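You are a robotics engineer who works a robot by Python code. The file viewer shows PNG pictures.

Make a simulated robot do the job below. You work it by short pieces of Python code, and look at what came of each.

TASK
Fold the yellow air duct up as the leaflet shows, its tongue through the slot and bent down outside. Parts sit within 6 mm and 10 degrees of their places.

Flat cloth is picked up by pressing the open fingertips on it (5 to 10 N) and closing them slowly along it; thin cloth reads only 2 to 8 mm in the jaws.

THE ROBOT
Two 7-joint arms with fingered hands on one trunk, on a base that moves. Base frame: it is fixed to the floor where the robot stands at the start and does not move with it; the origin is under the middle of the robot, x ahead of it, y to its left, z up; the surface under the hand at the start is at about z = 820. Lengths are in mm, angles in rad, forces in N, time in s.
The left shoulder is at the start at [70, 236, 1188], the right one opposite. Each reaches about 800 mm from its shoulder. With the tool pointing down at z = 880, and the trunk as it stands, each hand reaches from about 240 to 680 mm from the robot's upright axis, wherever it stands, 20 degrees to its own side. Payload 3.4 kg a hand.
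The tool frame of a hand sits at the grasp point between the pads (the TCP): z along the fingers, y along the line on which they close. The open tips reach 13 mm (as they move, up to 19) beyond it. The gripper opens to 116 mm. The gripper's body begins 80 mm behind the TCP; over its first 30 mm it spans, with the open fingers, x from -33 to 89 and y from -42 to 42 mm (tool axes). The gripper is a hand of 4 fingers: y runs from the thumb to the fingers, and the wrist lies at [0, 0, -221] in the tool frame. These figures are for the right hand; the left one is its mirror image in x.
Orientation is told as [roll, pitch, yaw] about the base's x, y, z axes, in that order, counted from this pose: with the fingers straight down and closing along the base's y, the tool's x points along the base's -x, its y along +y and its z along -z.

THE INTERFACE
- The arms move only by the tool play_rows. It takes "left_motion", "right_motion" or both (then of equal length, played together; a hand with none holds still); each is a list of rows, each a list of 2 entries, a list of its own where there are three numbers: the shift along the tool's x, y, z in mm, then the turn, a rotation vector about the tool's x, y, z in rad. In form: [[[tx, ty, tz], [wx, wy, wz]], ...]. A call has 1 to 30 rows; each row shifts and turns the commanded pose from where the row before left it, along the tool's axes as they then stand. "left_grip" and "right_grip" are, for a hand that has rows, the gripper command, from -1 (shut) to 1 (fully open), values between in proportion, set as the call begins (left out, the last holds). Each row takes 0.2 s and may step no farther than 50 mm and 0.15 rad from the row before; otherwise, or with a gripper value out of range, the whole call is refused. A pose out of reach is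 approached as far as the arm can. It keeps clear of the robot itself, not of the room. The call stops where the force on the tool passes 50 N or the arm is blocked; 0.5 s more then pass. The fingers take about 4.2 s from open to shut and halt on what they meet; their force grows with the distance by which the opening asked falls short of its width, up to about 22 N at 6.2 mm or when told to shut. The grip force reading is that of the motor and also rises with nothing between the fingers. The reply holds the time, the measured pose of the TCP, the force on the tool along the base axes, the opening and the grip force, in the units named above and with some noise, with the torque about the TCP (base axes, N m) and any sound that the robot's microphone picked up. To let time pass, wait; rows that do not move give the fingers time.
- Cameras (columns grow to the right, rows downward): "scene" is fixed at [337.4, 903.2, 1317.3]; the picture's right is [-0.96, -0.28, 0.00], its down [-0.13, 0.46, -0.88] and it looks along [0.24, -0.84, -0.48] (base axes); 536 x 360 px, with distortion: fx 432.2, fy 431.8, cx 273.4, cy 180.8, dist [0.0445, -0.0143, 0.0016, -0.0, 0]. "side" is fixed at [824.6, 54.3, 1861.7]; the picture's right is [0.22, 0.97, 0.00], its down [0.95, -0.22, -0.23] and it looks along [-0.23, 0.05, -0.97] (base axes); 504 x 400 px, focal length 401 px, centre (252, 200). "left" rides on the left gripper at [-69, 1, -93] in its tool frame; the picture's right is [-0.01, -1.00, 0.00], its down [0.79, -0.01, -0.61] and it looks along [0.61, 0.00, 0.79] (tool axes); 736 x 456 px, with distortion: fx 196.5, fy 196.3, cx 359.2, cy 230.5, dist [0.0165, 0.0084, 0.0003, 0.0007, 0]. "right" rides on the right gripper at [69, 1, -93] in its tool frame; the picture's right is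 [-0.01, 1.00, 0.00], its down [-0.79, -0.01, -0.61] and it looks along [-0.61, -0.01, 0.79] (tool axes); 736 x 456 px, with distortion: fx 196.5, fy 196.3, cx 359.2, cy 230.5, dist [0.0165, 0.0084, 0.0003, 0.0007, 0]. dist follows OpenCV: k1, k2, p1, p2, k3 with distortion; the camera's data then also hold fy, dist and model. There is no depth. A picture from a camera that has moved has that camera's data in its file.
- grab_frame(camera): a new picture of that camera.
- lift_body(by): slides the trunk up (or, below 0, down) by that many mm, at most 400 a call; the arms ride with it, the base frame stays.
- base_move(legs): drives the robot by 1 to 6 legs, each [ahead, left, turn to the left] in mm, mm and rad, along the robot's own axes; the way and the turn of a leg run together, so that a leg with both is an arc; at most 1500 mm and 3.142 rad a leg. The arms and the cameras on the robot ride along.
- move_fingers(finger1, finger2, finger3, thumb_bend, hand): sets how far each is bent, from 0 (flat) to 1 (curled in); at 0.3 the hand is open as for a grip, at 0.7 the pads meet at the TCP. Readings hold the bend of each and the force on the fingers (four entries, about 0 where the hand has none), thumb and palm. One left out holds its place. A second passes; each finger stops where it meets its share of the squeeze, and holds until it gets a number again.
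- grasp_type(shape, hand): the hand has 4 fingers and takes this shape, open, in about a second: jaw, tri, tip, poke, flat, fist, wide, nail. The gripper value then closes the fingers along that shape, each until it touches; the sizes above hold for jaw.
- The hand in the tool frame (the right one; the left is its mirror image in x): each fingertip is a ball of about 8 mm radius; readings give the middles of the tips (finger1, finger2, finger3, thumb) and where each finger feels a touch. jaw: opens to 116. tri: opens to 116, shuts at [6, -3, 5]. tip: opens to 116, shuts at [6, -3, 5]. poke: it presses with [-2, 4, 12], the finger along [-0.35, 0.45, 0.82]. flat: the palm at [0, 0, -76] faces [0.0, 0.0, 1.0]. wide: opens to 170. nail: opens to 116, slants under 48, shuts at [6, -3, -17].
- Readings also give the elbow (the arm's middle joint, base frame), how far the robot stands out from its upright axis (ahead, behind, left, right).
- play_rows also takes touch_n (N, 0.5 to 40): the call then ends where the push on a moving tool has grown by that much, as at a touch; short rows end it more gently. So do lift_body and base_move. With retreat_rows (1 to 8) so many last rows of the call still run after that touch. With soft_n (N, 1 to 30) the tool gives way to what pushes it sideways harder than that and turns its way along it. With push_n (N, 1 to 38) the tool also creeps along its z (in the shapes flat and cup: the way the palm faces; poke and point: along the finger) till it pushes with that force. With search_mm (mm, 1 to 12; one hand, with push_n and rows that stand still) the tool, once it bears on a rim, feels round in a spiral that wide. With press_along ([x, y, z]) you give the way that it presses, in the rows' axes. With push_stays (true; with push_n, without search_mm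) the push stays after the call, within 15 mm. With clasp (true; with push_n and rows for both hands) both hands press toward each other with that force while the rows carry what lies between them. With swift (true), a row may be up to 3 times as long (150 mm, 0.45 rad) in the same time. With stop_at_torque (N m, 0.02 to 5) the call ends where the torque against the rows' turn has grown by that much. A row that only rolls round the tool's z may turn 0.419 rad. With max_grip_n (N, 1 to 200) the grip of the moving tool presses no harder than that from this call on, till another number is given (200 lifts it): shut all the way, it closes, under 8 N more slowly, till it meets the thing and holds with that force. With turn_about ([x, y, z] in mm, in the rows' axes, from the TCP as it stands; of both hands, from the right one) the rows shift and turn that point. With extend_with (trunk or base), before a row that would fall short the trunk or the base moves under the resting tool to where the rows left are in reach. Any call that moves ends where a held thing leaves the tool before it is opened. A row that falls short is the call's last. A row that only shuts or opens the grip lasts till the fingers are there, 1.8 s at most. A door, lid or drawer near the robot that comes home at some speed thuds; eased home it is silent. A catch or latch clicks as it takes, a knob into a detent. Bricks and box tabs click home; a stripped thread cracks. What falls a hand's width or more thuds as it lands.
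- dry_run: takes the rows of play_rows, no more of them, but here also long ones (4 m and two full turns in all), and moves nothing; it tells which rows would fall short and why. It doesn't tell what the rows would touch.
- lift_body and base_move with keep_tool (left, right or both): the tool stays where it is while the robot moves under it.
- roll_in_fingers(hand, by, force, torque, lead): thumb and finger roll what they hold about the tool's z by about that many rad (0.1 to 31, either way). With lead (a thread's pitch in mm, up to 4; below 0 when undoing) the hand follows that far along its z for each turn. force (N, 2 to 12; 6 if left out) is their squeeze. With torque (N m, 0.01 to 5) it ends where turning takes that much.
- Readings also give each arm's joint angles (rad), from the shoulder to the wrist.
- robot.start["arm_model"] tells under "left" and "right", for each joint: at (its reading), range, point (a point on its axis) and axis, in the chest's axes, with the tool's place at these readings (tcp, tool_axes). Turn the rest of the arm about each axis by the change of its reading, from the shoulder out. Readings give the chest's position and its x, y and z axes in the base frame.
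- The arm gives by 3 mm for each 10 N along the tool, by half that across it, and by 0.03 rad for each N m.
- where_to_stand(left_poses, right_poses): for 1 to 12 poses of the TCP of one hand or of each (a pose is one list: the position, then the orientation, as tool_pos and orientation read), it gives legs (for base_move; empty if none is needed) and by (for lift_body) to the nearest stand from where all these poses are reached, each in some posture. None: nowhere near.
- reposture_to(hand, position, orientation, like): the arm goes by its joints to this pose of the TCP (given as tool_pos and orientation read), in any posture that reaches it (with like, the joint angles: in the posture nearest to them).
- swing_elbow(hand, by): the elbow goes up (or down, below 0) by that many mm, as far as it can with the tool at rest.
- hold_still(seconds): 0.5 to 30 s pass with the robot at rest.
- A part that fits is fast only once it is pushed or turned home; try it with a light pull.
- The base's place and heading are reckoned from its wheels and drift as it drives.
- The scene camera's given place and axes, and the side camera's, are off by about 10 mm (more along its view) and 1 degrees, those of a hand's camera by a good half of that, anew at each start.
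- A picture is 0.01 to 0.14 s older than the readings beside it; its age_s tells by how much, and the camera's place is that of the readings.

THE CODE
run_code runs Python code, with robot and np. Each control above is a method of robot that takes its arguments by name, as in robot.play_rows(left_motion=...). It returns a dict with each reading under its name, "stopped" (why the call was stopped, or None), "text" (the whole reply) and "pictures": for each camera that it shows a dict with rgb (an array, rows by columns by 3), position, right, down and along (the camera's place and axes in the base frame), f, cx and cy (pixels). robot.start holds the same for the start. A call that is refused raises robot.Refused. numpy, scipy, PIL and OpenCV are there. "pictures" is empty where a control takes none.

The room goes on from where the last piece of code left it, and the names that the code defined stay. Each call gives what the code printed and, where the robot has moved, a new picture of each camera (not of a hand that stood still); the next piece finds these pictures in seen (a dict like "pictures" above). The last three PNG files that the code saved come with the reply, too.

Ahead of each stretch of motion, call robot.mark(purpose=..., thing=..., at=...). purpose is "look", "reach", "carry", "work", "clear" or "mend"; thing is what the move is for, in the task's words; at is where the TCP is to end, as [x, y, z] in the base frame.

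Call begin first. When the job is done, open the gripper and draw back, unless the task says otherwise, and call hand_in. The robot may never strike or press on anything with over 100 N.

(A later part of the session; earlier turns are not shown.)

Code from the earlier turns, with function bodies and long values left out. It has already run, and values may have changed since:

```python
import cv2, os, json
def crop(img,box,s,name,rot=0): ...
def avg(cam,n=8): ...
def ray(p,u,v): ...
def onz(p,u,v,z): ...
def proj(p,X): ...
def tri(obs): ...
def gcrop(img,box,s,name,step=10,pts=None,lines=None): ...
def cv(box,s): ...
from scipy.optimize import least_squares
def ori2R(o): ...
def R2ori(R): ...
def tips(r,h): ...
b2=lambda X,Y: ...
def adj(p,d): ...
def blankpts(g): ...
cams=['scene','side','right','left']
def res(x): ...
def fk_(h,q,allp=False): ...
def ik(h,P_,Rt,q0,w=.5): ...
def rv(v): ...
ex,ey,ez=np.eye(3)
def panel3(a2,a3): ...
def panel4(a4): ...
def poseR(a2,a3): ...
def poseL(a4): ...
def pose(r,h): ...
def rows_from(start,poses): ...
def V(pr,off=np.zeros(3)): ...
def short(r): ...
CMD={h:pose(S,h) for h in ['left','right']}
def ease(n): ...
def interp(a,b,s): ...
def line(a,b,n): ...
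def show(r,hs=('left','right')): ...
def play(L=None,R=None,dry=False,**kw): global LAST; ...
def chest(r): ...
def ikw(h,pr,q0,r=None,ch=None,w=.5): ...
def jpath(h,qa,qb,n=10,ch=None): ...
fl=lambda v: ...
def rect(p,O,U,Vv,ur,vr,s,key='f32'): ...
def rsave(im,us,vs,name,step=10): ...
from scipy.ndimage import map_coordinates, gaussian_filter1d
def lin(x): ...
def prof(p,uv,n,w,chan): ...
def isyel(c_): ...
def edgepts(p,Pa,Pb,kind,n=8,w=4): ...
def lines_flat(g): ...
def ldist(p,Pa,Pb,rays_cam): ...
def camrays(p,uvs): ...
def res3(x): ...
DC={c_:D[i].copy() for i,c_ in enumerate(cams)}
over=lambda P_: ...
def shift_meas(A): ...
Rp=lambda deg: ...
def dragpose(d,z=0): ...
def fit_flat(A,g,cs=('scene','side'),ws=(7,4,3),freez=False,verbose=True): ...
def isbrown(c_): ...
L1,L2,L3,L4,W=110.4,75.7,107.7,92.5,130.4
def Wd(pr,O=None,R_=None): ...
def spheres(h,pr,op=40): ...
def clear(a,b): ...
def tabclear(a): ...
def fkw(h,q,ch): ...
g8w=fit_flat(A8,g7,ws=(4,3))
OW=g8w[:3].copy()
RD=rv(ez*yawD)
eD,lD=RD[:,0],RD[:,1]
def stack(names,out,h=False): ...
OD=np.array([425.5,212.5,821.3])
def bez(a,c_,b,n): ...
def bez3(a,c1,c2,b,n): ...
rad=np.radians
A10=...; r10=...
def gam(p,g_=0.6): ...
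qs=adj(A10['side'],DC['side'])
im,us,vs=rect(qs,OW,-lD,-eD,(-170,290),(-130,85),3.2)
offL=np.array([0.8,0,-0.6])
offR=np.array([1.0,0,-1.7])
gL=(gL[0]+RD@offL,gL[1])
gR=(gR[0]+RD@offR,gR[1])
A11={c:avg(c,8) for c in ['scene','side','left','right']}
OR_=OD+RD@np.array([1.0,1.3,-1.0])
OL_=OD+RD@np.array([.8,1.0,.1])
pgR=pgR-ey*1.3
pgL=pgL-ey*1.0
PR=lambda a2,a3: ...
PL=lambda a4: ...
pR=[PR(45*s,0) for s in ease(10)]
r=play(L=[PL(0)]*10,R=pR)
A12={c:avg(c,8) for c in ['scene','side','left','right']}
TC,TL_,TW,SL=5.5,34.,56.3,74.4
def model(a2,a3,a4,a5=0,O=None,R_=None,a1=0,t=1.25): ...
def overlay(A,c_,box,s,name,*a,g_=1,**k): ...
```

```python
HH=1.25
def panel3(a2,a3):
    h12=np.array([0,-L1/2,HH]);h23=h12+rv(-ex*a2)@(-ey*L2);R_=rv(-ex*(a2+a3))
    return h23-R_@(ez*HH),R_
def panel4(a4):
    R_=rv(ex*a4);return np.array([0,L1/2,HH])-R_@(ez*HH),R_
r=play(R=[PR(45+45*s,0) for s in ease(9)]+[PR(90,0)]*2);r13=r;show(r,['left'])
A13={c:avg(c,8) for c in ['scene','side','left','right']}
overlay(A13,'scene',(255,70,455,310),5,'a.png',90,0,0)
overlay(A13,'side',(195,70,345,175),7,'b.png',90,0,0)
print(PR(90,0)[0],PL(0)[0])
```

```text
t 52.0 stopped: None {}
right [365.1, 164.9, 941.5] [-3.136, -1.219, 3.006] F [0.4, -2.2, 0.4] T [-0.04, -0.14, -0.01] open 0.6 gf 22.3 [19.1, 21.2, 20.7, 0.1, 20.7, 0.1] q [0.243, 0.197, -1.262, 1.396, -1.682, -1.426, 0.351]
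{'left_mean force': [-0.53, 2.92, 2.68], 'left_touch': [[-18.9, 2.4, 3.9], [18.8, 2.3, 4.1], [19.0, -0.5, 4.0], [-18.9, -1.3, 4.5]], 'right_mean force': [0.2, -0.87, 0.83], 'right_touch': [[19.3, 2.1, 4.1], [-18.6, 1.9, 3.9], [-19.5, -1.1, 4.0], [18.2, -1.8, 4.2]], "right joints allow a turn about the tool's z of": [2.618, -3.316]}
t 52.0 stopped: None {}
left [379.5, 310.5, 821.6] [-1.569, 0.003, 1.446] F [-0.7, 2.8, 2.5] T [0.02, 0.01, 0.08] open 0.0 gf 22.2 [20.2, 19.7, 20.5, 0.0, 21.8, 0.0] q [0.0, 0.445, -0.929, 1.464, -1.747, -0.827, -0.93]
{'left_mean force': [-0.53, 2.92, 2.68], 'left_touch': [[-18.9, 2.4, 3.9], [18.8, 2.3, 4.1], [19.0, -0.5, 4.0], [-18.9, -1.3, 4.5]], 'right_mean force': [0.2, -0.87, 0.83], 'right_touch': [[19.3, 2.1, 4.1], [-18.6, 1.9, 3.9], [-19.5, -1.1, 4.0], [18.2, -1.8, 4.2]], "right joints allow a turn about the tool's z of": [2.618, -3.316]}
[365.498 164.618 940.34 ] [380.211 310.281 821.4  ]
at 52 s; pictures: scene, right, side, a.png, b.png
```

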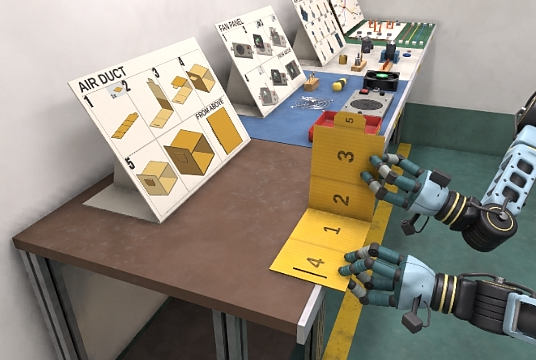

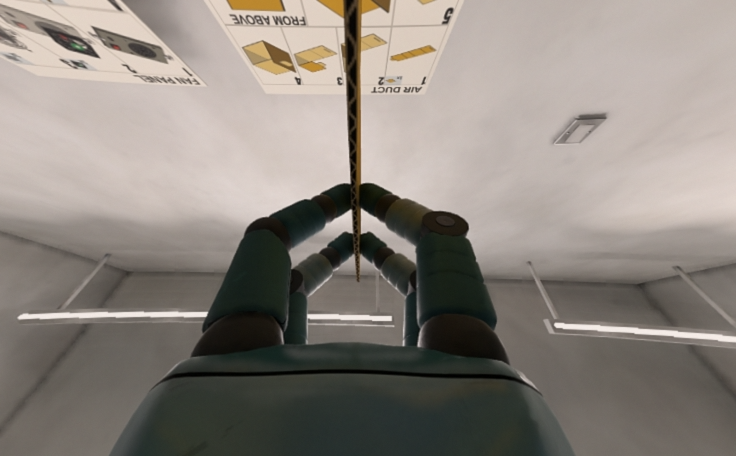

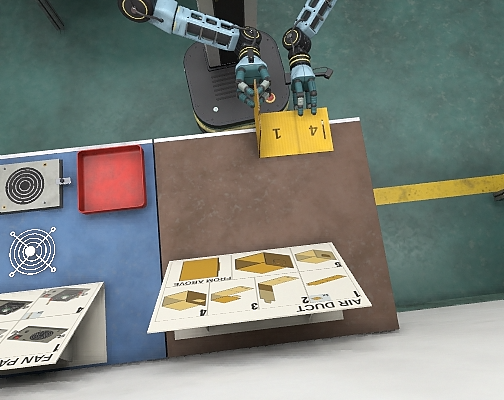

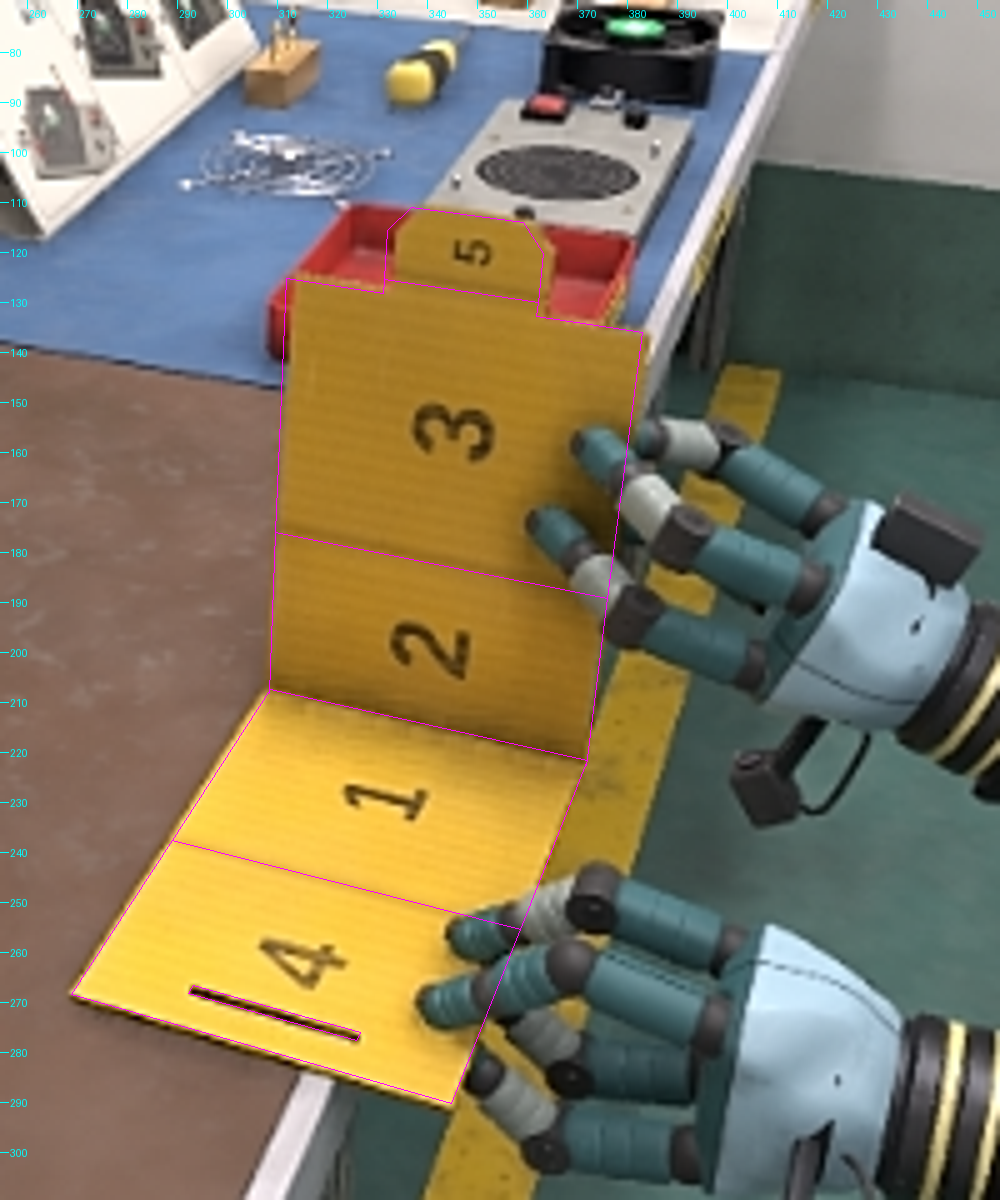

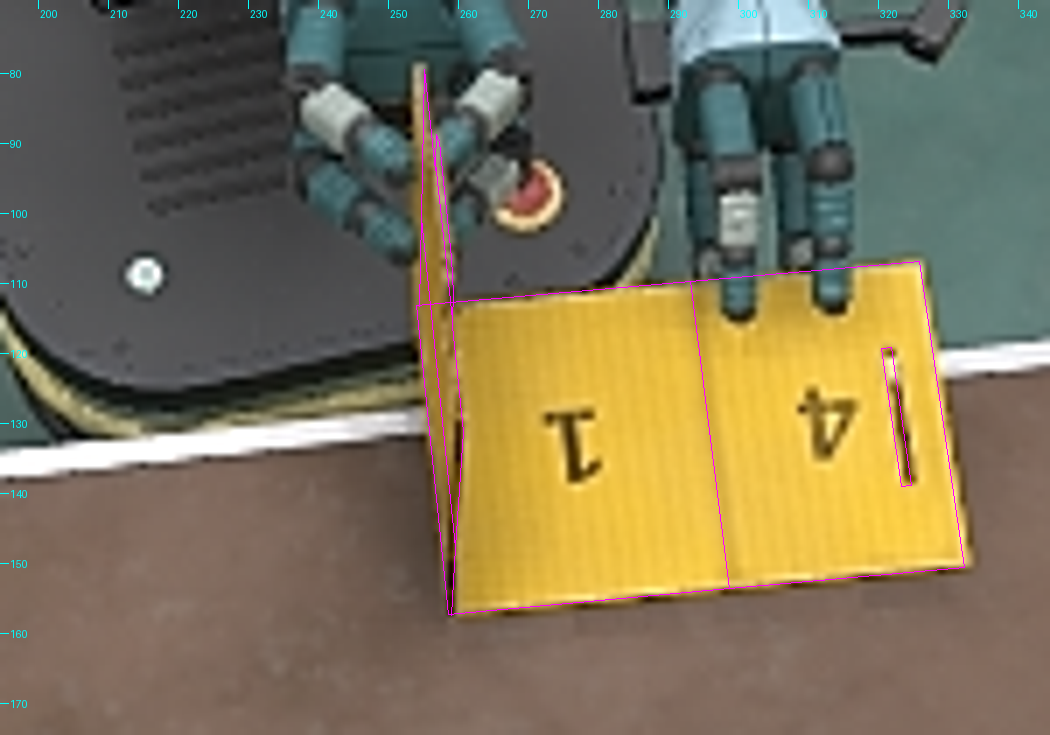

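```python
robot.mark(purpose='work',thing='yellow air duct, panel 3',at=fl(PR(90,92.5)[0]))
pR=[PR(90,92.5*s) for s in ease(18)]+[PR(90,92.5)]*3
if play(R=pR,dry=True):
    r=play(R=pR);r14=r;show(r,['left'])
    A14={c:avg(c,8) for c in ['scene','side','left','right']}
    overlay(A14,'scene',(255,130,455,310),6,'a.png',90,92.5,0)
    overlay(A14,'side',(215,60,345,175),8,'b.png',90,92.5,0)
    print(PR(90,92.5)[0],PL(0)[0])
```

```text
['every row is in reach']
t 56.3 stopped: None {}
right [371.4, 208.5, 896.1] [-1.557, 0.04, 1.792] F [-0.9, -0.2, 0.3] T [0.06, 0.0, -0.02] open 0.6 gf 22.0 [20.5, 19.8, 21.2, 0.1, 19.2, 0.0] q [0.257, 0.358, -1.271, 1.646, -1.318, -0.997, -1.405]
{'left_mean force': [0.72, 0.08, 2.21], 'left_touch': [[-18.6, 2.0, 3.5], [18.9, 2.4, 3.6], [19.2, -1.6, 4.1], [-19.1, -1.8, 4.8]], 'right_mean force': [-0.55, 0.22, 0.38], 'right_touch': [[19.0, 1.8, 3.5], [-19.4, 2.1, 3.6], [-18.4, -2.0, 4.2], [18.0, -0.5, 3.7]], "right joints allow a turn about the tool's z of": [4.363, -2.269]}
t 56.3 stopped: None {}
left [381.4, 310.5, 820.8] [-1.569, 0.003, 1.444] F [0.7, -0.3, 3.0] T [-0.04, -0.03, 0.03] open 0.0 gf 22.3 [20.1, 19.4, 21.1, 0.0, 20.9, 0.1] q [0.0, 0.443, -0.929, 1.466, -1.745, -0.826, -0.932]
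{'left_mean force': [0.72, 0.08, 2.21], 'left_touch': [[-18.6, 2.0, 3.5], [18.9, 2.4, 3.6], [19.2, -1.6, 4.1], [-19.1, -1.8, 4.8]], 'right_mean force': [-0.55, 0.22, 0.38], 'right_touch': [[19.0, 1.8, 3.5], [-19.4, 2.1, 3.6], [-18.4, -2.0, 4.2], [18.0, -0.5, 3.7]], "right joints allow a turn about the tool's z of": [4.363, -2.269]}
[371.16  208.608 896.619] [380.211 310.281 821.4  ]
at 56 s; pictures: scene, right, side, a.png, b.png
```

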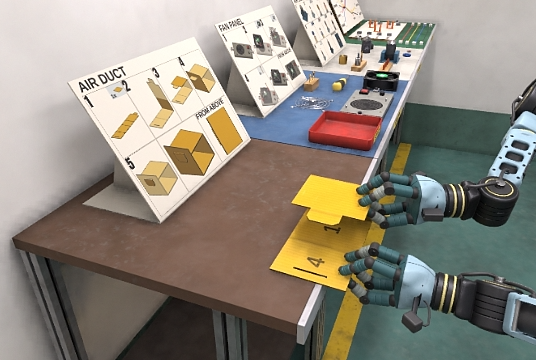

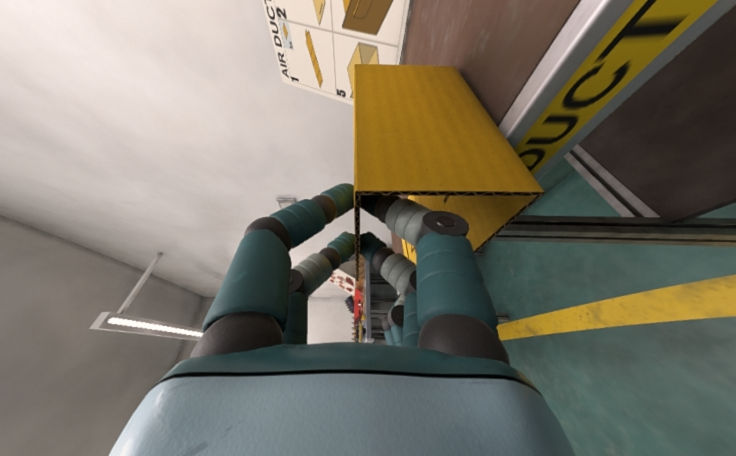

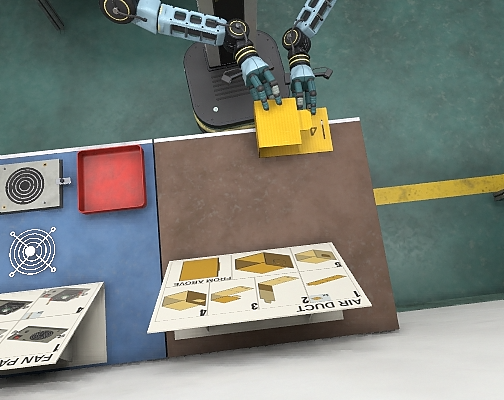

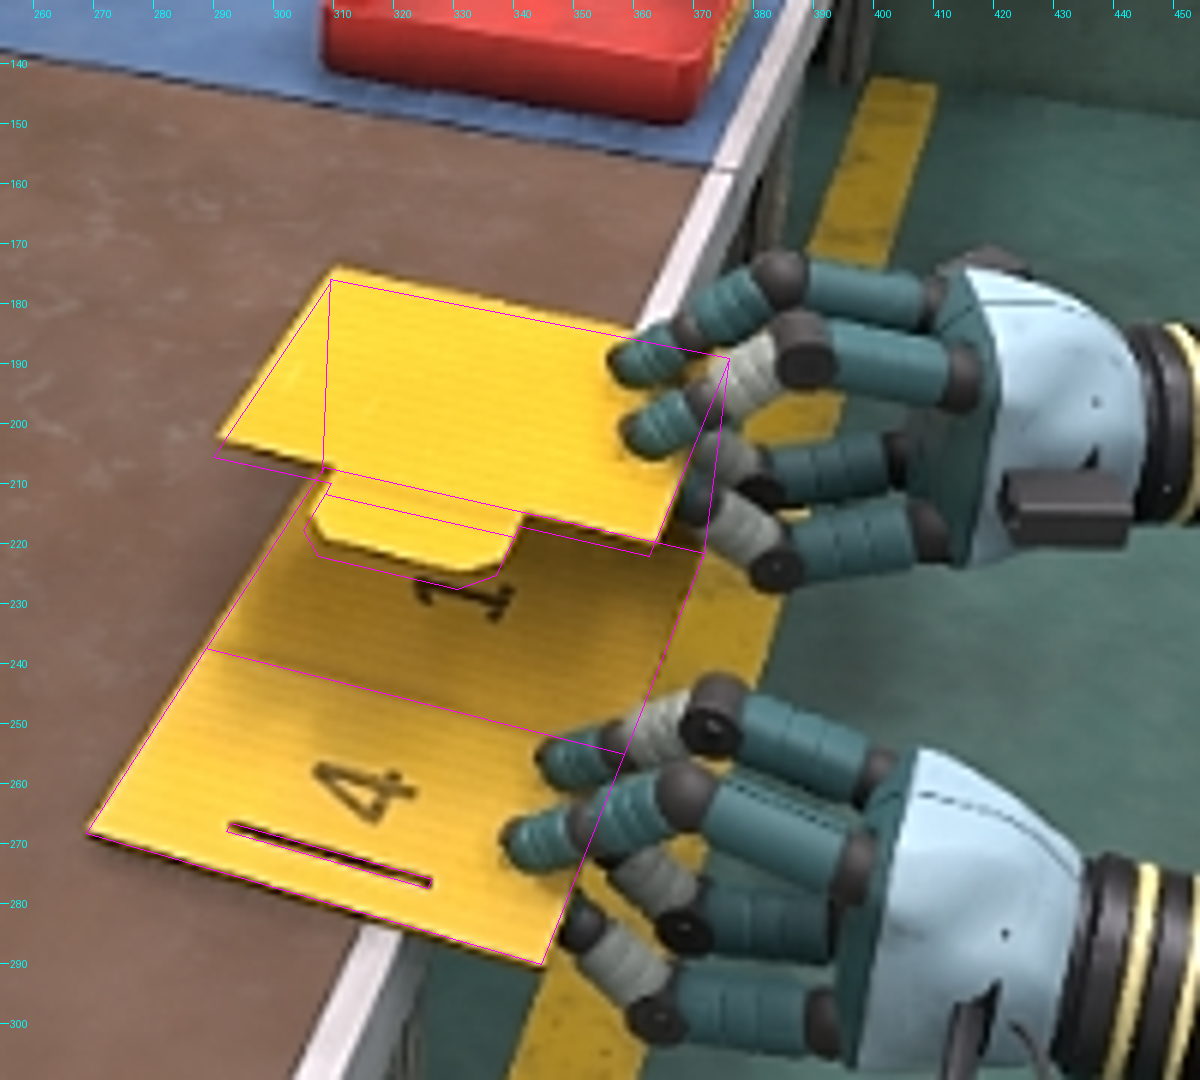

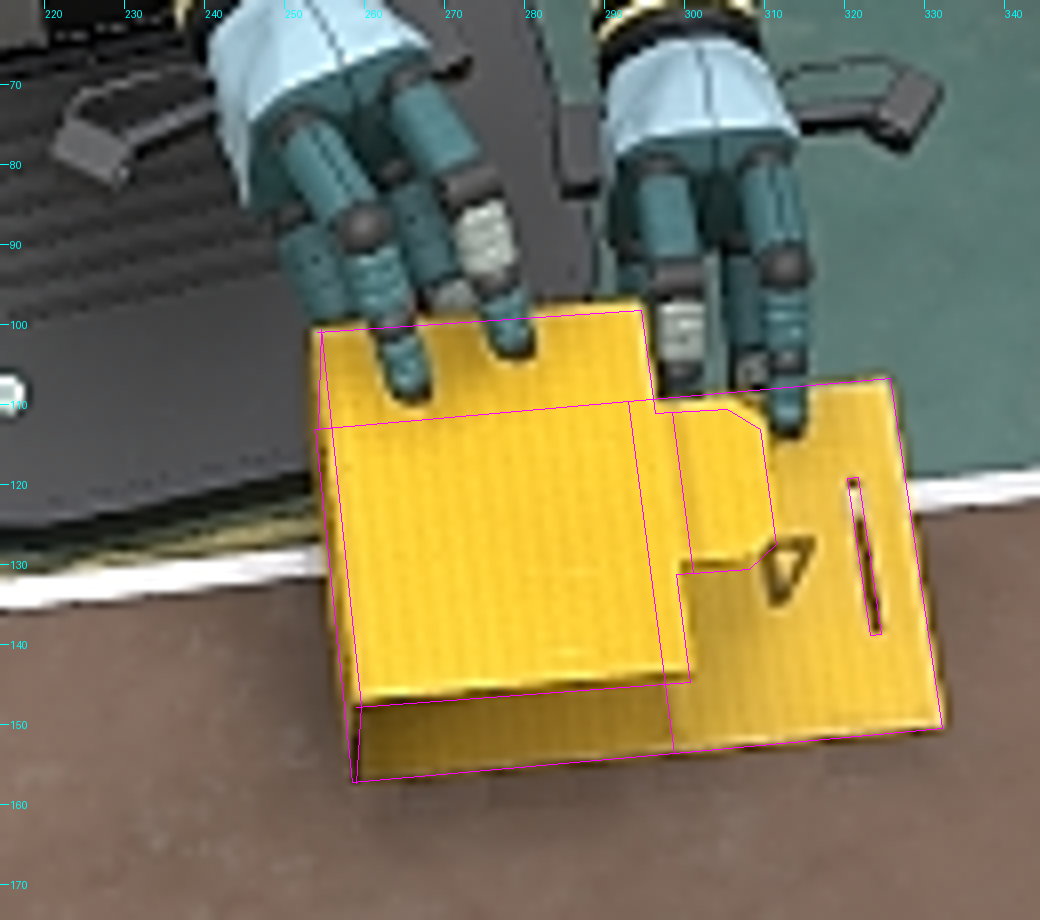

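```python
qr=adj(A14['right'],DC['right']);ql=adj(A14['left'],DC['left'])
im,us,vs=rect(qr,OD-eD*65.2,-lD,-ez,(-70,80),(-95,15),9);rsave(255*(np.clip(im,0,255)/255)**.55,us,vs,'a.png',10)
gcrop(gam(A14['left'],.7),(330,110,480,340),5,'b.png',10)
gcrop(gam(A14['right'],.5),(345,180,385,210),16,'c1.png',5);gcrop(gam(A14['right'],.5),(505,175,555,205),16,'c2.png',5);stack(['c1.png','c2.png'],'c.png',True)
```

```text
at 56 s; pictures: a.png, b.png, c.png
```

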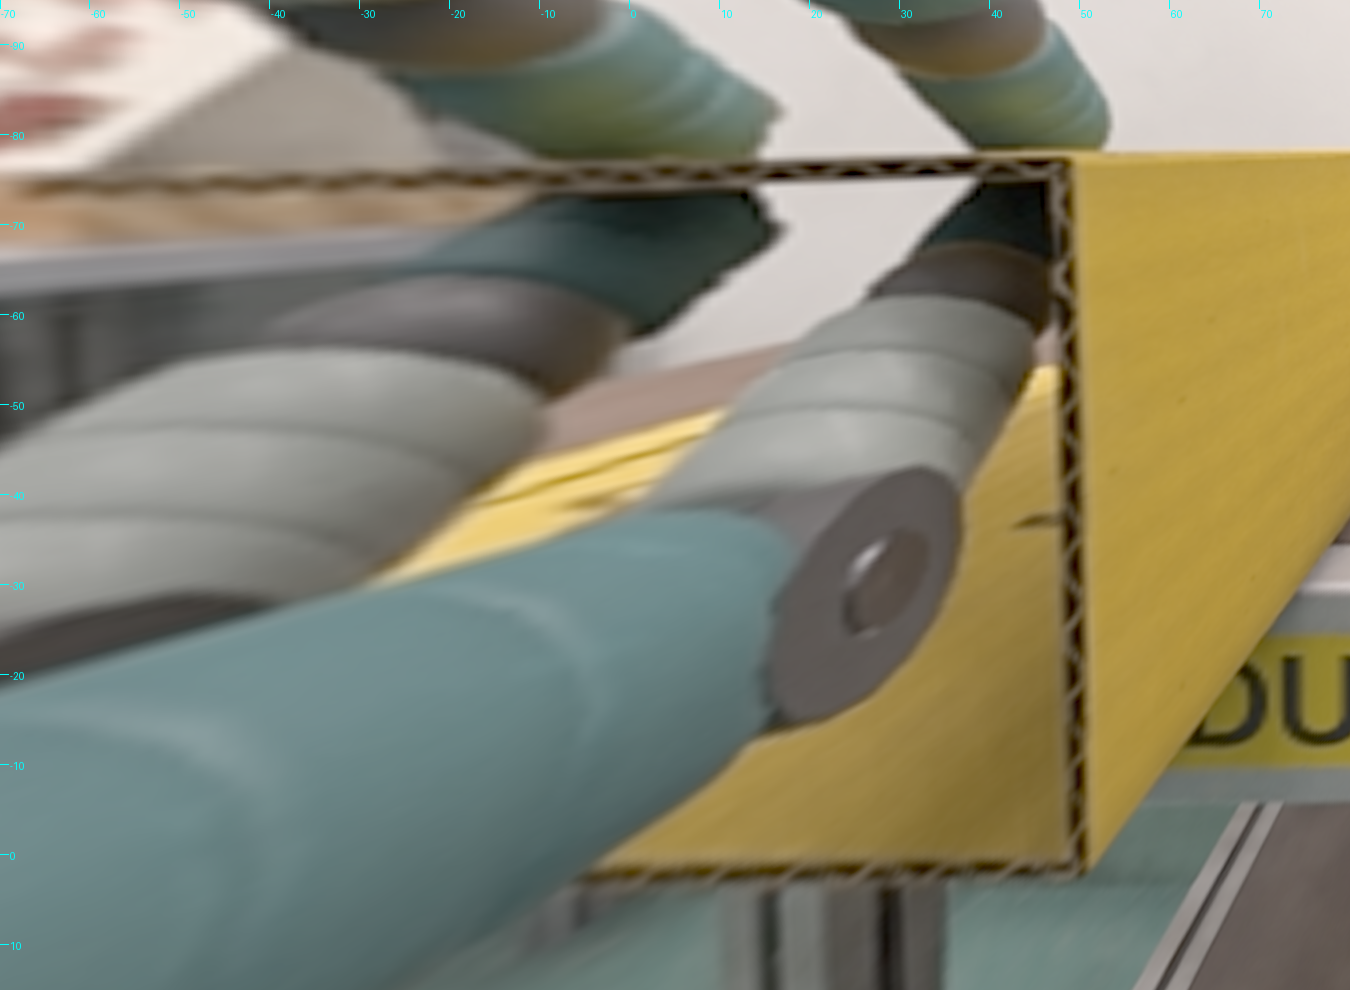

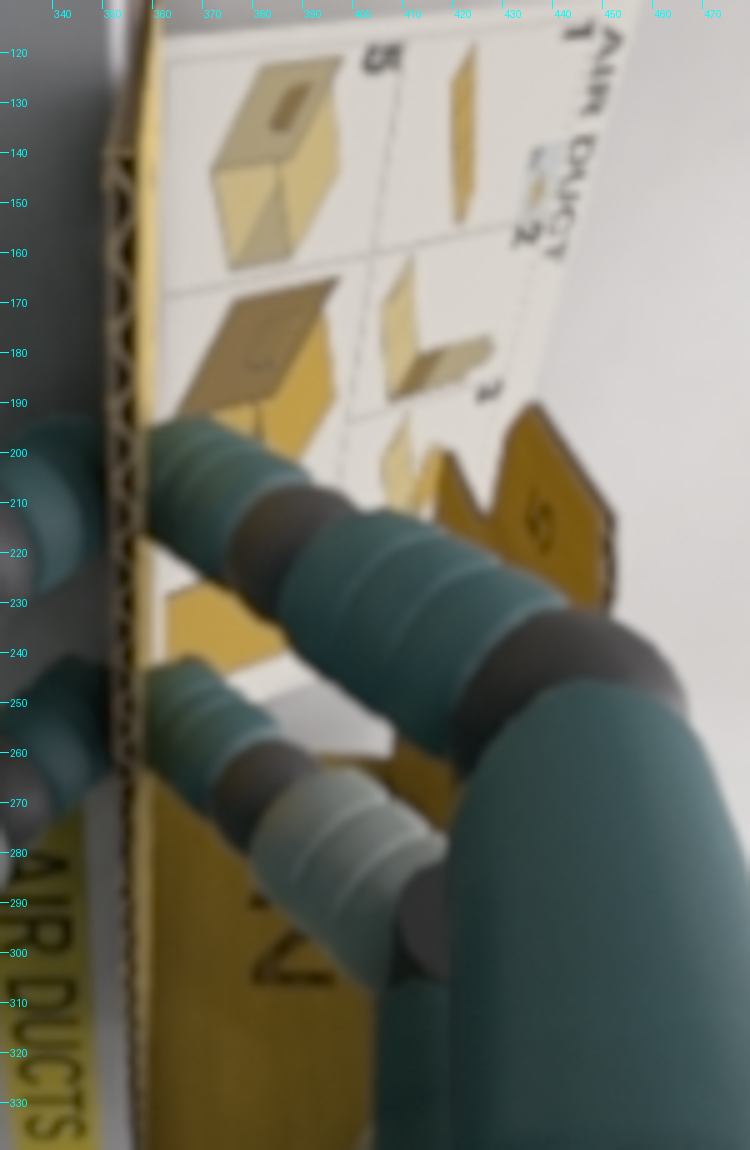

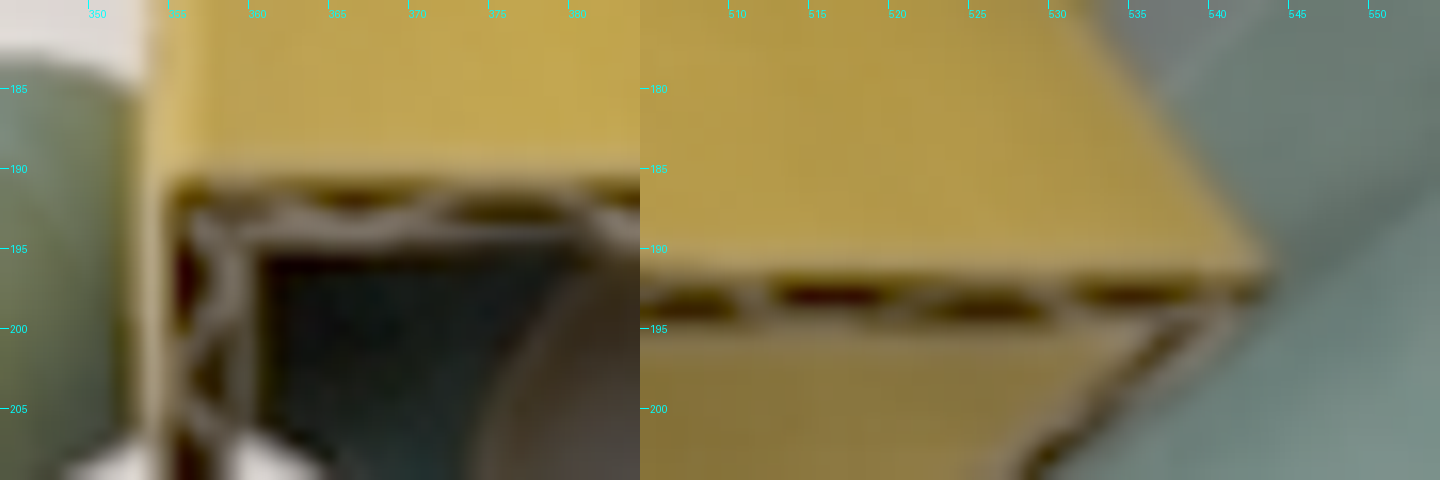

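```python
HH=-1.25
def tipinwall(a2,a3,a4,d=L3+TL_):
    o,R_=panel3(rad(a2),rad(a3));o4,R4=panel4(rad(a4))
    return (R4.T@(o+R_@(-ey*d)-o4))[1:]   # (along wall, inward of mid-plane)
from scipy.optimize import fsolve,brentq
for a2 in (90,84):
    s=fsolve(lambda v:tipinwall(a2,*v)-[SL,1.8],[93,65]);print(a2,s)
a3e,a4e=s
oldR=CMD['right'];newR0=PR(90,92.5);dlt=oldR[0]-newR0[0];print(dlt)
n=16;a4s=a4e-7
pR=[(PR(90-6*s,92.5+(a3e-92.5)*s)[0]+dlt*(1-min(1,s*1.5)),PR(90-6*s,92.5+(a3e-92.5)*s)[1]) for s in ease(n)]
pL=[PL(a4s*s) for s in ease(n)]
robot.mark(purpose='work',thing='yellow air duct, panel 4',at=fl(PL(90)[0]))
if play(L=pL+[PL(80),PL(100)],R=pR+[PR(90,90),PR(80,100)],dry=True):
    r=play(L=pL+pL[-1:]*3,R=pR+pR[-1:]*3);r15=r
    A15={c:avg(c,10) for c in ['scene','side','left','right']}
    print(CMD['left'][0],CMD['right'][0])
```

```text
90 [92.744 62.984]
84 [97.342 69.402]
[0.014 0.108 4.998]
['every row is in reach']
t 60.8 stopped: None {}
left [377.4, 290.6, 852.9] [-1.577, -1.087, 1.45] F [-0.7, 1.6, 0.3] T [-0.1, -0.07, 0.07] open 0.0 gf 21.9 [21.8, 19.5, 21.5, 0.0, 19.4, 0.0] q [-0.077, 0.398, -0.838, 1.595, -1.726, -0.754, -2.169]
right [370.4, 199.4, 892.1] [-1.565, 0.029, 1.789] F [-0.2, 0.4, 4.2] T [-0.07, -0.03, -0.06] open 1.0 gf 21.8 [18.7, 20.2, 20.3, 0.0, 22.5, 0.0] q [0.251, 0.375, -1.271, 1.644, -1.339, -0.998, -1.363]
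{'left_mean force': [-0.14, 0.58, 0.56], 'left_touch': [[-18.4, 1.8, 3.7], [18.7, 1.9, 4.2], [19.3, -1.6, 4.3], [-18.5, -0.7, 3.7]], 'right_mean force': [0.61, -0.23, 3.85], 'right_touch': [[18.3, 1.3, 3.8], [-19.0, 2.6, 4.0], [-18.9, -1.1, 4.5], [18.7, -2.2, 3.7]], "left joints allow a turn about the tool's z of": [0.873, -5.061], "right joints allow a turn about the tool's z of": [4.363, -1.745]}
[377.672 290.55  851.747] [370.143 200.706 892.076]
at 61 s; pictures: scene, right, left, side
```

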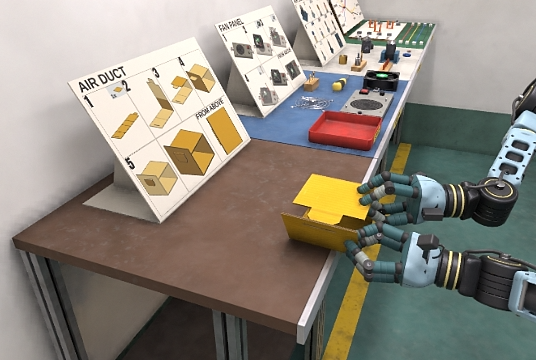

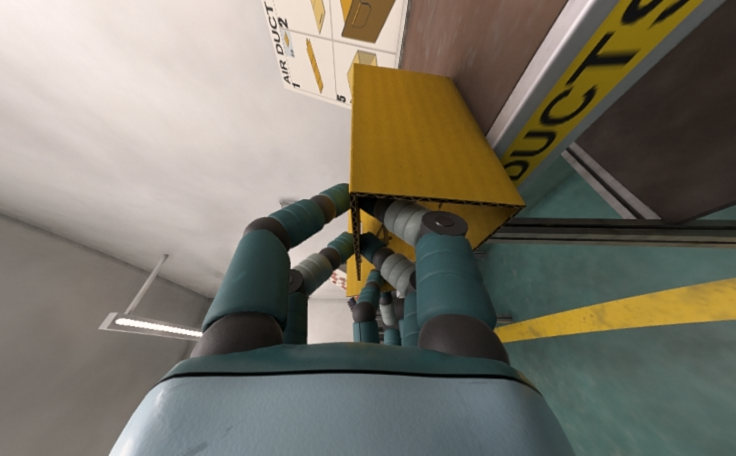

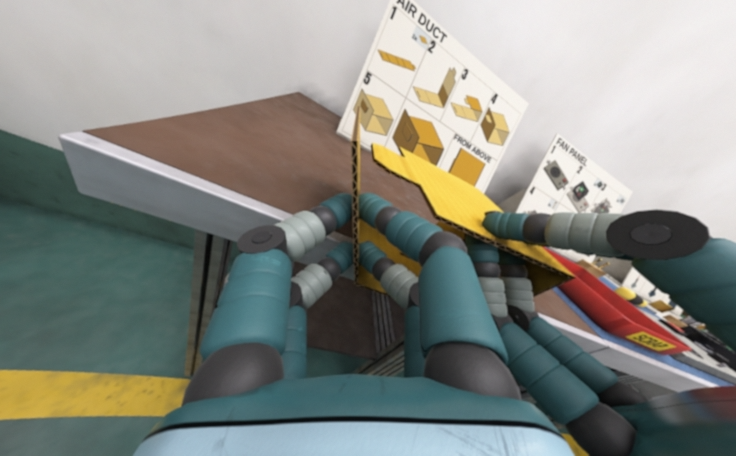

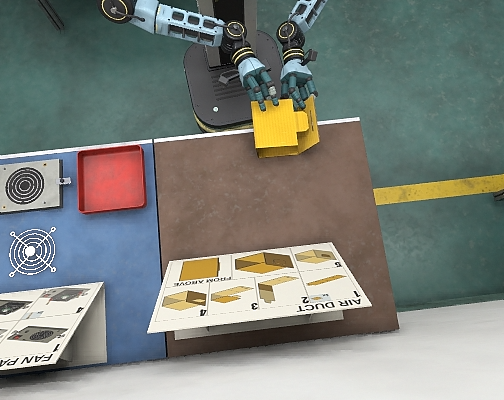

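```python
gcrop(gam(A15['left'],.7),(335,100,465,230),9,'a.png',10)
gcrop(gam(A15['right'],.6),(325,180,425,310),8,'b.png',10)
gcrop(gam(A15['scene'],.8),(272,165,382,262),8,'c1.png',10);gcrop(gam(A15['side'],.8),(245,85,330,165),9,'c2.png',10);stack(['c1.png','c2.png'],'c.png',True)
```

```text
at 61 s; pictures: a.png, b.png, c.png
```

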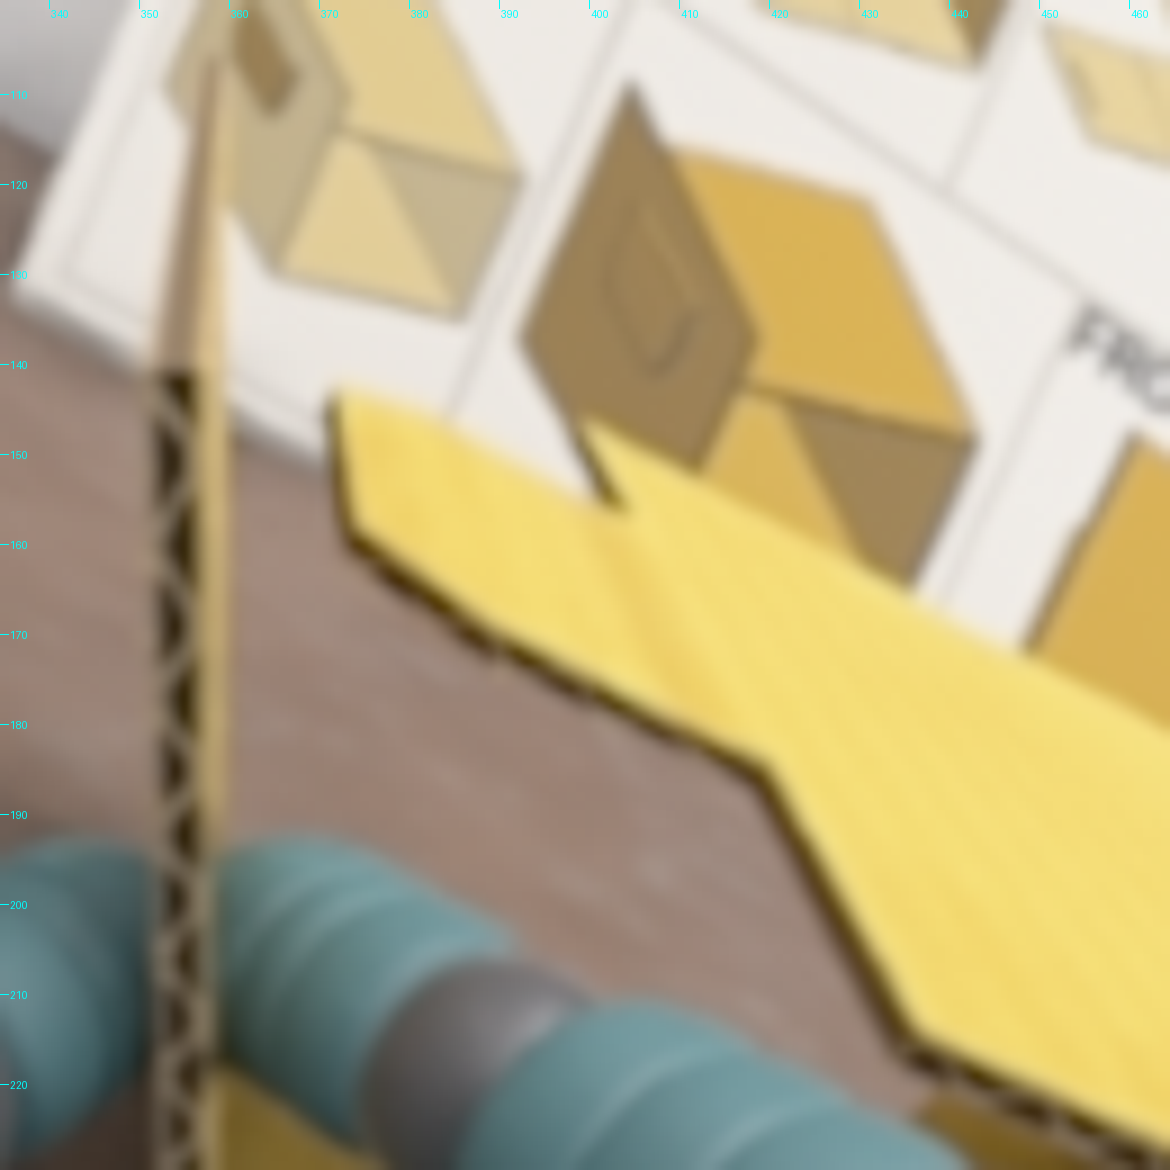

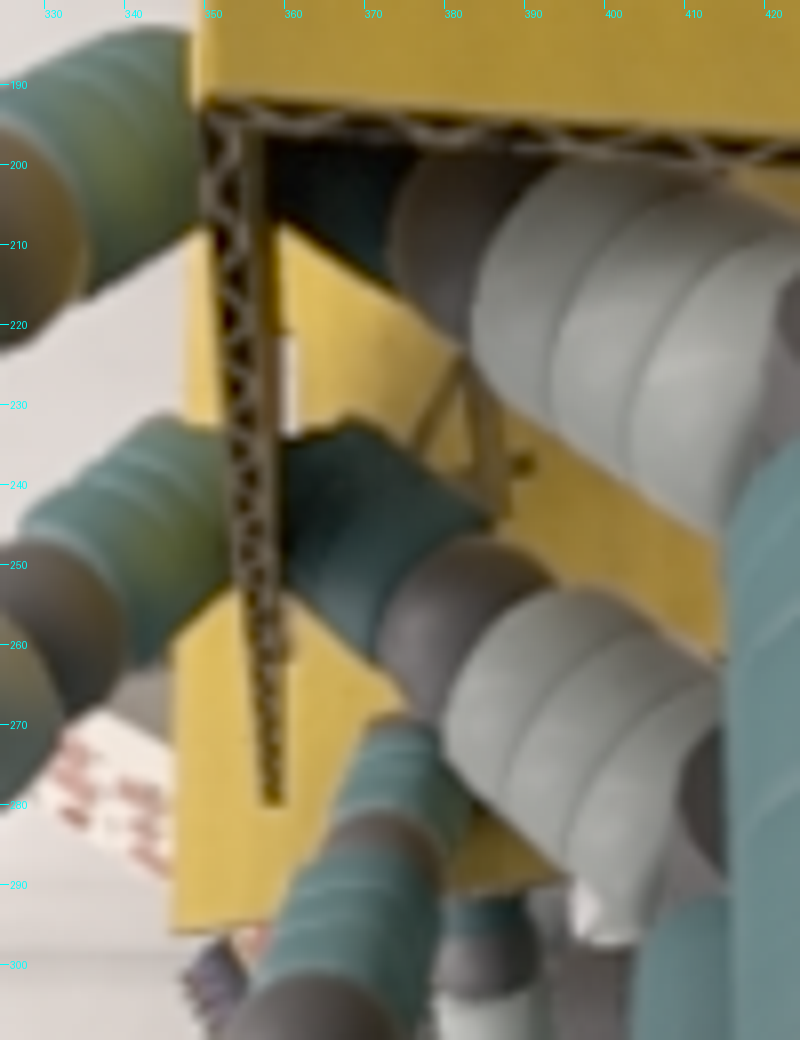

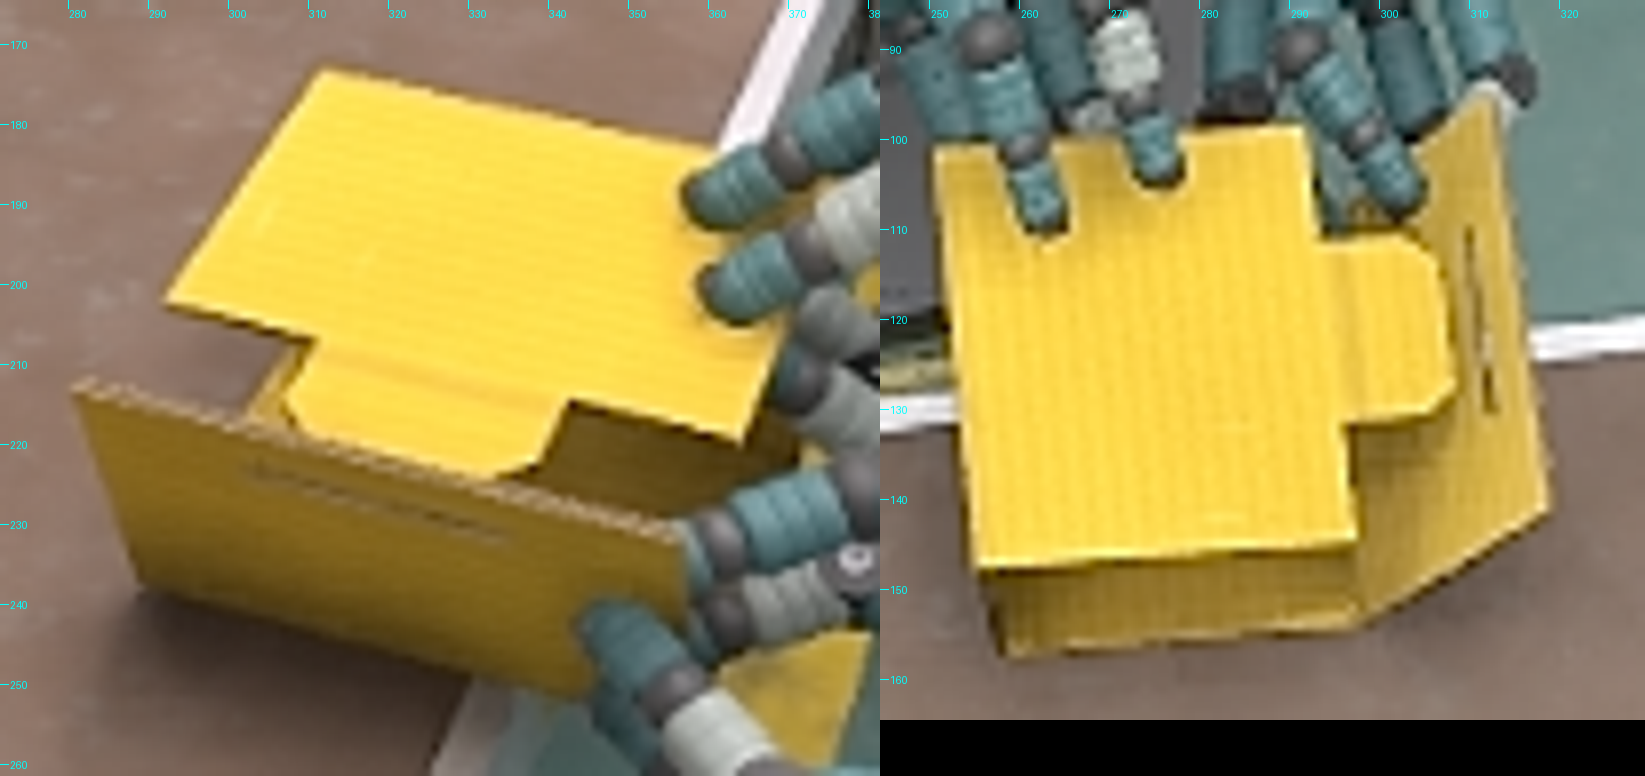

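```python
TH=2.5
def frames(v):
    # v: pos(3) of outer crease 4|1 centre, rotvec(3) relative to RD, a2,a3,a4,a5 (deg)
    R1=RD@rv(v[3:6]);h41=np.array(v[:3]);a2,a3,a4,a5=rad(v[6:10])
    h12=h41-R1[:,1]*L1;R2=R1@rv(-ex*a2);h23=h12-R2[:,1]*L2;R3=R2@rv(-ex*a3);h5=h23-R3[:,1]*(L3+TC);R5=R3@rv(-ex*a5);R4=R1@rv(ex*a4)
    return {1:(h41,R1,-1),2:(h12,R2,-1),3:(h23,R3,-1),5:(h5,R5,-1),4:(h41,R4,1)}
def pt(Fr,k,e,s,inner):
    o,R_,sg=Fr[k];return o+R_@np.array([e,sg*s,TH*inner])
w_=W/2;tw_=TW/2;T5=TL_-TC
POLY={1:[(-w_,0),(w_,0),(w_,L1),(-w_,L1)],2:[(-w_,0),(w_,0),(w_,L2),(-w_,L2)],4:[(-w_,0),(w_,0),(w_,L4),(-w_,L4)],
3:[(-w_,0),(w_,0),(w_,L3),(tw_,L3),(tw_,L3+TC),(-tw_,L3+TC),(-tw_,L3),(-w_,L3)],5:[(-tw_,0),(tw_,0),(tw_,18.3),(tw_-8,T5),(-tw_+8,T5),(-tw_,18.3)]}
def inpoly(k,e,s,m=0): return cv2.pointPolygonTest(np.array(POLY[k],np.float32),(float(e),float(s)),True)>-m
def hidden(Fr,k0,X,C):
    for k,(o,R_,sg) in Fr.items():
        if k==k0: continue
        a_=R_.T@(C-o);b_=R_.T@(X-o)
        for z in(0,TH):
            if abs(b_[2]-a_[2])<1e-6: continue
            t=(z-a_[2])/(b_[2]-a_[2])
            if 0<t<1-4/np.linalg.norm(X-C):
                q=a_+t*(b_-a_)
                if inpoly(k,q[0],sg*q[1],2): return True
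    return False
def collect(q,v,w,step=5):
    Fr=frames(v);C=q['position'];out=[]
    for k,P_ in POLY.items():
        o,R_,sg=Fr[k];zc=(R_.T@(C-o))[2]
        inner=1 if zc>TH/2 else 0
        for i in range(len(P_)):
            a_,b_=np.array(P_[i]),np.array(P_[(i+1)%len(P_)])
            if (k==5 and i==0) or (k==3 and i==4): continue
            hinge=(i==0 or (k in(1,2) and i==2))
            if hinge and inner: continue
            Ln=np.linalg.norm(b_-a_);d=(b_-a_)/Ln;nin=np.array([-d[1],d[0]])
            for s in np.arange(2.5,Ln-1.5,step):
                m=a_+d*s;X=pt(Fr,k,*m,inner)
                if (X-C)@q['along']<20 or hidden(Fr,k,X,C): continue
                uv,ud,ui=proj(q,[X,pt(Fr,k,*(m+d),inner),pt(Fr,k,*(m+nin*25),inner)])
                dd=(ud-uv)/np.linalg.norm(ud-uv);nn=np.array([-dd[1],dd[0]])
                if (ui-uv)@nn>0: nn=-nn
                if -(ui-uv)@nn<3: continue
                t,c_=prof(q,uv,nn,w+1.5,0)
                if t is None: continue
                Y=(c_[:,0]+c_[:,1])/2-c_[:,2]
                if not(Y[0]>45 and c_[0,0]>c_[0,1]>1.6*c_[0,2]): continue
                if c_[-1,1]>c_[-1,0]+5 and c_[-1,2]>c_[-1,1]-2: pass
                gy=gaussian_filter1d(Y,4,order=1);j=np.argmin(gy[12:-12])+12
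                if gy[j]>-1.0 or j in(12,len(t)-13): continue
                ww=np.clip(-gy[j-10:j+11]+.4*gy[j],0,None);t0=(ww*t[j-10:j+11]).sum()/ww.sum()
                out.append((k,i,inner,uv+nn*t0))
    return out
def fitduct(A,v0,d0=None,ws=(3,2,1.2),cs=cams,a5sd=1.0,pri=None,verbose=True):
    v=np.array(v0,float);dd=np.zeros((2,6)) if d0 is None else d0.copy()
    off=OD-OW;off[2]=0
    base={c_:adj(A[c_],DC[c_]) for c_ in cs}
    for c_ in cs:
        if c_ in('scene','side'): base[c_]['position']=base[c_]['position']+off
    def camz(dd): return {c_:(adj(base[c_],dd[cams.index(c_)-2]) if c_ in('left','right') else base[c_]) for c_ in cs}
    for w in ws:
        Cq=camz(dd);OBs=[];raw={}
        for c_ in cs:
            ob=collect(Cq[c_],v,w*(1.5 if c_ in('left','right') else 1));raw[c_]=ob;grp={}
            for k,i,inner,uv in ob: grp.setdefault((k,i,inner),[]).append(uv)
            OBs+=[(c_,k,camrays(Cq[c_],uvs)) for k,uvs in grp.items()]
        def f(x):
            vv=x[:10];Cq=camz(x[10:].reshape(2,6));Fr=frames(vv);r=[]
            for c_,(k,i,inner),rc in OBs:
                P_=POLY[k];r.append(ldist(Cq[c_],pt(Fr,k,*P_[i],inner),pt(Fr,k,*P_[(i+1)%len(P_)],inner),rc)/.3)
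            for c_,spec,uv in (pri or []): r.append((proj(Cq[c_],pt(Fr,*spec))[0]-uv)/.3)
            r=np.concatenate(r);r=np.sign(r)*np.sqrt(2*np.log1p(r*r/2))
            return np.r_[r,(x[10:].reshape(2,6)/np.array([2,2,2,.008,.008,.008])).ravel(),(vv[9]-v0[9])/a5sd]
        s=least_squares(f,np.r_[v,dd.ravel()],x_scale='jac',max_nfev=25);v=s.x[:10];dd=s.x[10:].reshape(2,6)
        if verbose: print({c_:len(o) for c_,o in raw.items()},np.median(abs(s.fun)).round(2),v,dd.ravel())
    return v,dd,camz(dd),raw
def tipoff(v):
    Fr=frames(v);o,R_,_=Fr[4];X=R_.T@(pt(Fr,5,0,T5,.5)-o);return X[1]-SL,X[2]-TH
def draw(q,v,box,s,name,raw=None,g_=.7):
    Fr=frames(v);Ls=[]
    for k,P_ in POLY.items():
        o,R_,sg=Fr[k];inner=1 if (R_.T@(q['position']-o))[2]>TH/2 else 0
        Q=np.array([pt(Fr,k,*p,inner) for p in P_+P_[:1]]);Q=np.vstack([np.linspace(Q[i],Q[i+1],6) for i in range(len(Q)-1)]);Ls.append(proj(q,Q))
        if k==4: Ls.append(proj(q,[pt(Fr,4,e,SL+s_,inner) for e,s_ in[(29.3,-2),(29.3,2),(-29.3,2),(-29.3,-2),(29.3,-2)]]))
    gcrop(gam(q,g_),box,s,name,10,lines=Ls,pts=None if raw is None else [o[3] for o in raw])
cl=cv((335,100),9);cr=cv((325,180),8);cs_=cv((272,165),8);cd=lambda X,Y:cv((245,85),9)(X-880,Y)
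pri=[('left',(4,-w_,L4,1),cl(197,368)),('left',(3,-tw_,L3,0),cl(768,762)),('left',(3,-w_,L3,0),cl(920,1025)),('left',(3,tw_,L3,0),cl(627,513)),('left',(3,w_,L3,0),cl(582,415)),('left',(5,-tw_+8,T5,0),cl(355,525)),
('right',(4,-w_,L4,1),cr(172,933)),('right',(3,-w_,L3,.5),cr(274,805)),('right',(3,-w_,0,0),cr(200,98)),('right',(2,-w_,0,0),(525,204.5)),('right',(3,w_,0,0),(353,63.5)),('right',(2,w_,0,0),(453,78)),
('scene',(4,w_,L4,0),cs_(72,392)),('scene',(4,w_,0,0),cs_(139,588)),('scene',(3,w_,0,0),cs_(320,66)),('scene',(3,w_,L3,0),cs_(163,302)),('scene',(3,-w_,L3,0),cs_(744,442)),
('side',(3,w_,0,0),cd(978,567)),('side',(3,w_,L3,0),cd(1358,539)),('side',(4,w_,L4,0),cd(1552,510)),('side',(3,-w_,0,0),cd(934,146))]
v0=np.r_[OD+lD*L1/2-ez*1.25,0,0,0,84,97.3,62.4,0]
v15,d15,Cq,raw=fitduct(A15,v0,ws=(.3,2.5,1.5,1.2),pri=pri)
print(tipoff(v15),tipoff(v0),v0)
draw(Cq['left'],v15,(335,100,590,310),6,'a.png',raw['left']);draw(Cq['right'],v15,(325,55,535,310),5,'b.png',raw['right'])
draw(Cq['scene'],v15,(272,165,382,262),8,'c1.png',raw['scene']);draw(Cq['side'],v15,(245,85,330,165),9,'c2.png',raw['side']);stack(['c1.png','c2.png'],'c.png',True)
```

```text
{'scene': 83, 'side': 108, 'right': 10, 'left': 8} 0.43 [433.142 266.521 821.397   0.002  -0.013  -0.001  84.149  97.969  61.431   0.121] [ 2.361 -3.765  1.832 -0.006 -0.013 -0.009  0.728  2.199  3.749 -0.001  0.003  0.001]
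{'scene': 120, 'side': 168, 'right': 85, 'left': 71} 0.57 [433.469 266.58  821.99   -0.002  -0.017  -0.003  83.575  98.939  61.696  -0.165] [ 0.852 -3.436  3.386 -0.002 -0.001 -0.001  0.763  2.108  3.762  0.002  0.001  0.005]
{'scene': 121, 'side': 170, 'right': 92, 'left': 75} 0.57 [433.452 266.554 822.087  -0.001  -0.018  -0.003  83.682  98.877  61.55   -0.095] [ 0.818 -3.463  3.387 -0.002 -0.    -0.     0.656  2.037  3.634  0.001  0.002  0.005]
{'scene': 121, 'side': 170, 'right': 94, 'left': 74} 0.57 [433.452 266.538 822.072  -0.001  -0.017  -0.003  83.681  98.87   61.567  -0.122] [ 0.73  -3.463  3.436 -0.002  0.    -0.     0.678  2.092  3.668  0.001  0.002  0.005]
(np.float64(-3.982223779451914), np.float64(9.725177630995804)) (np.float64(-0.8331646536713038), np.float64(9.642649250983455)) [432.546 267.248 820.05    0.      0.      0.     84.     97.3    62.4     0.   ]
at 61 s; pictures: a.png, b.png, c.png
```

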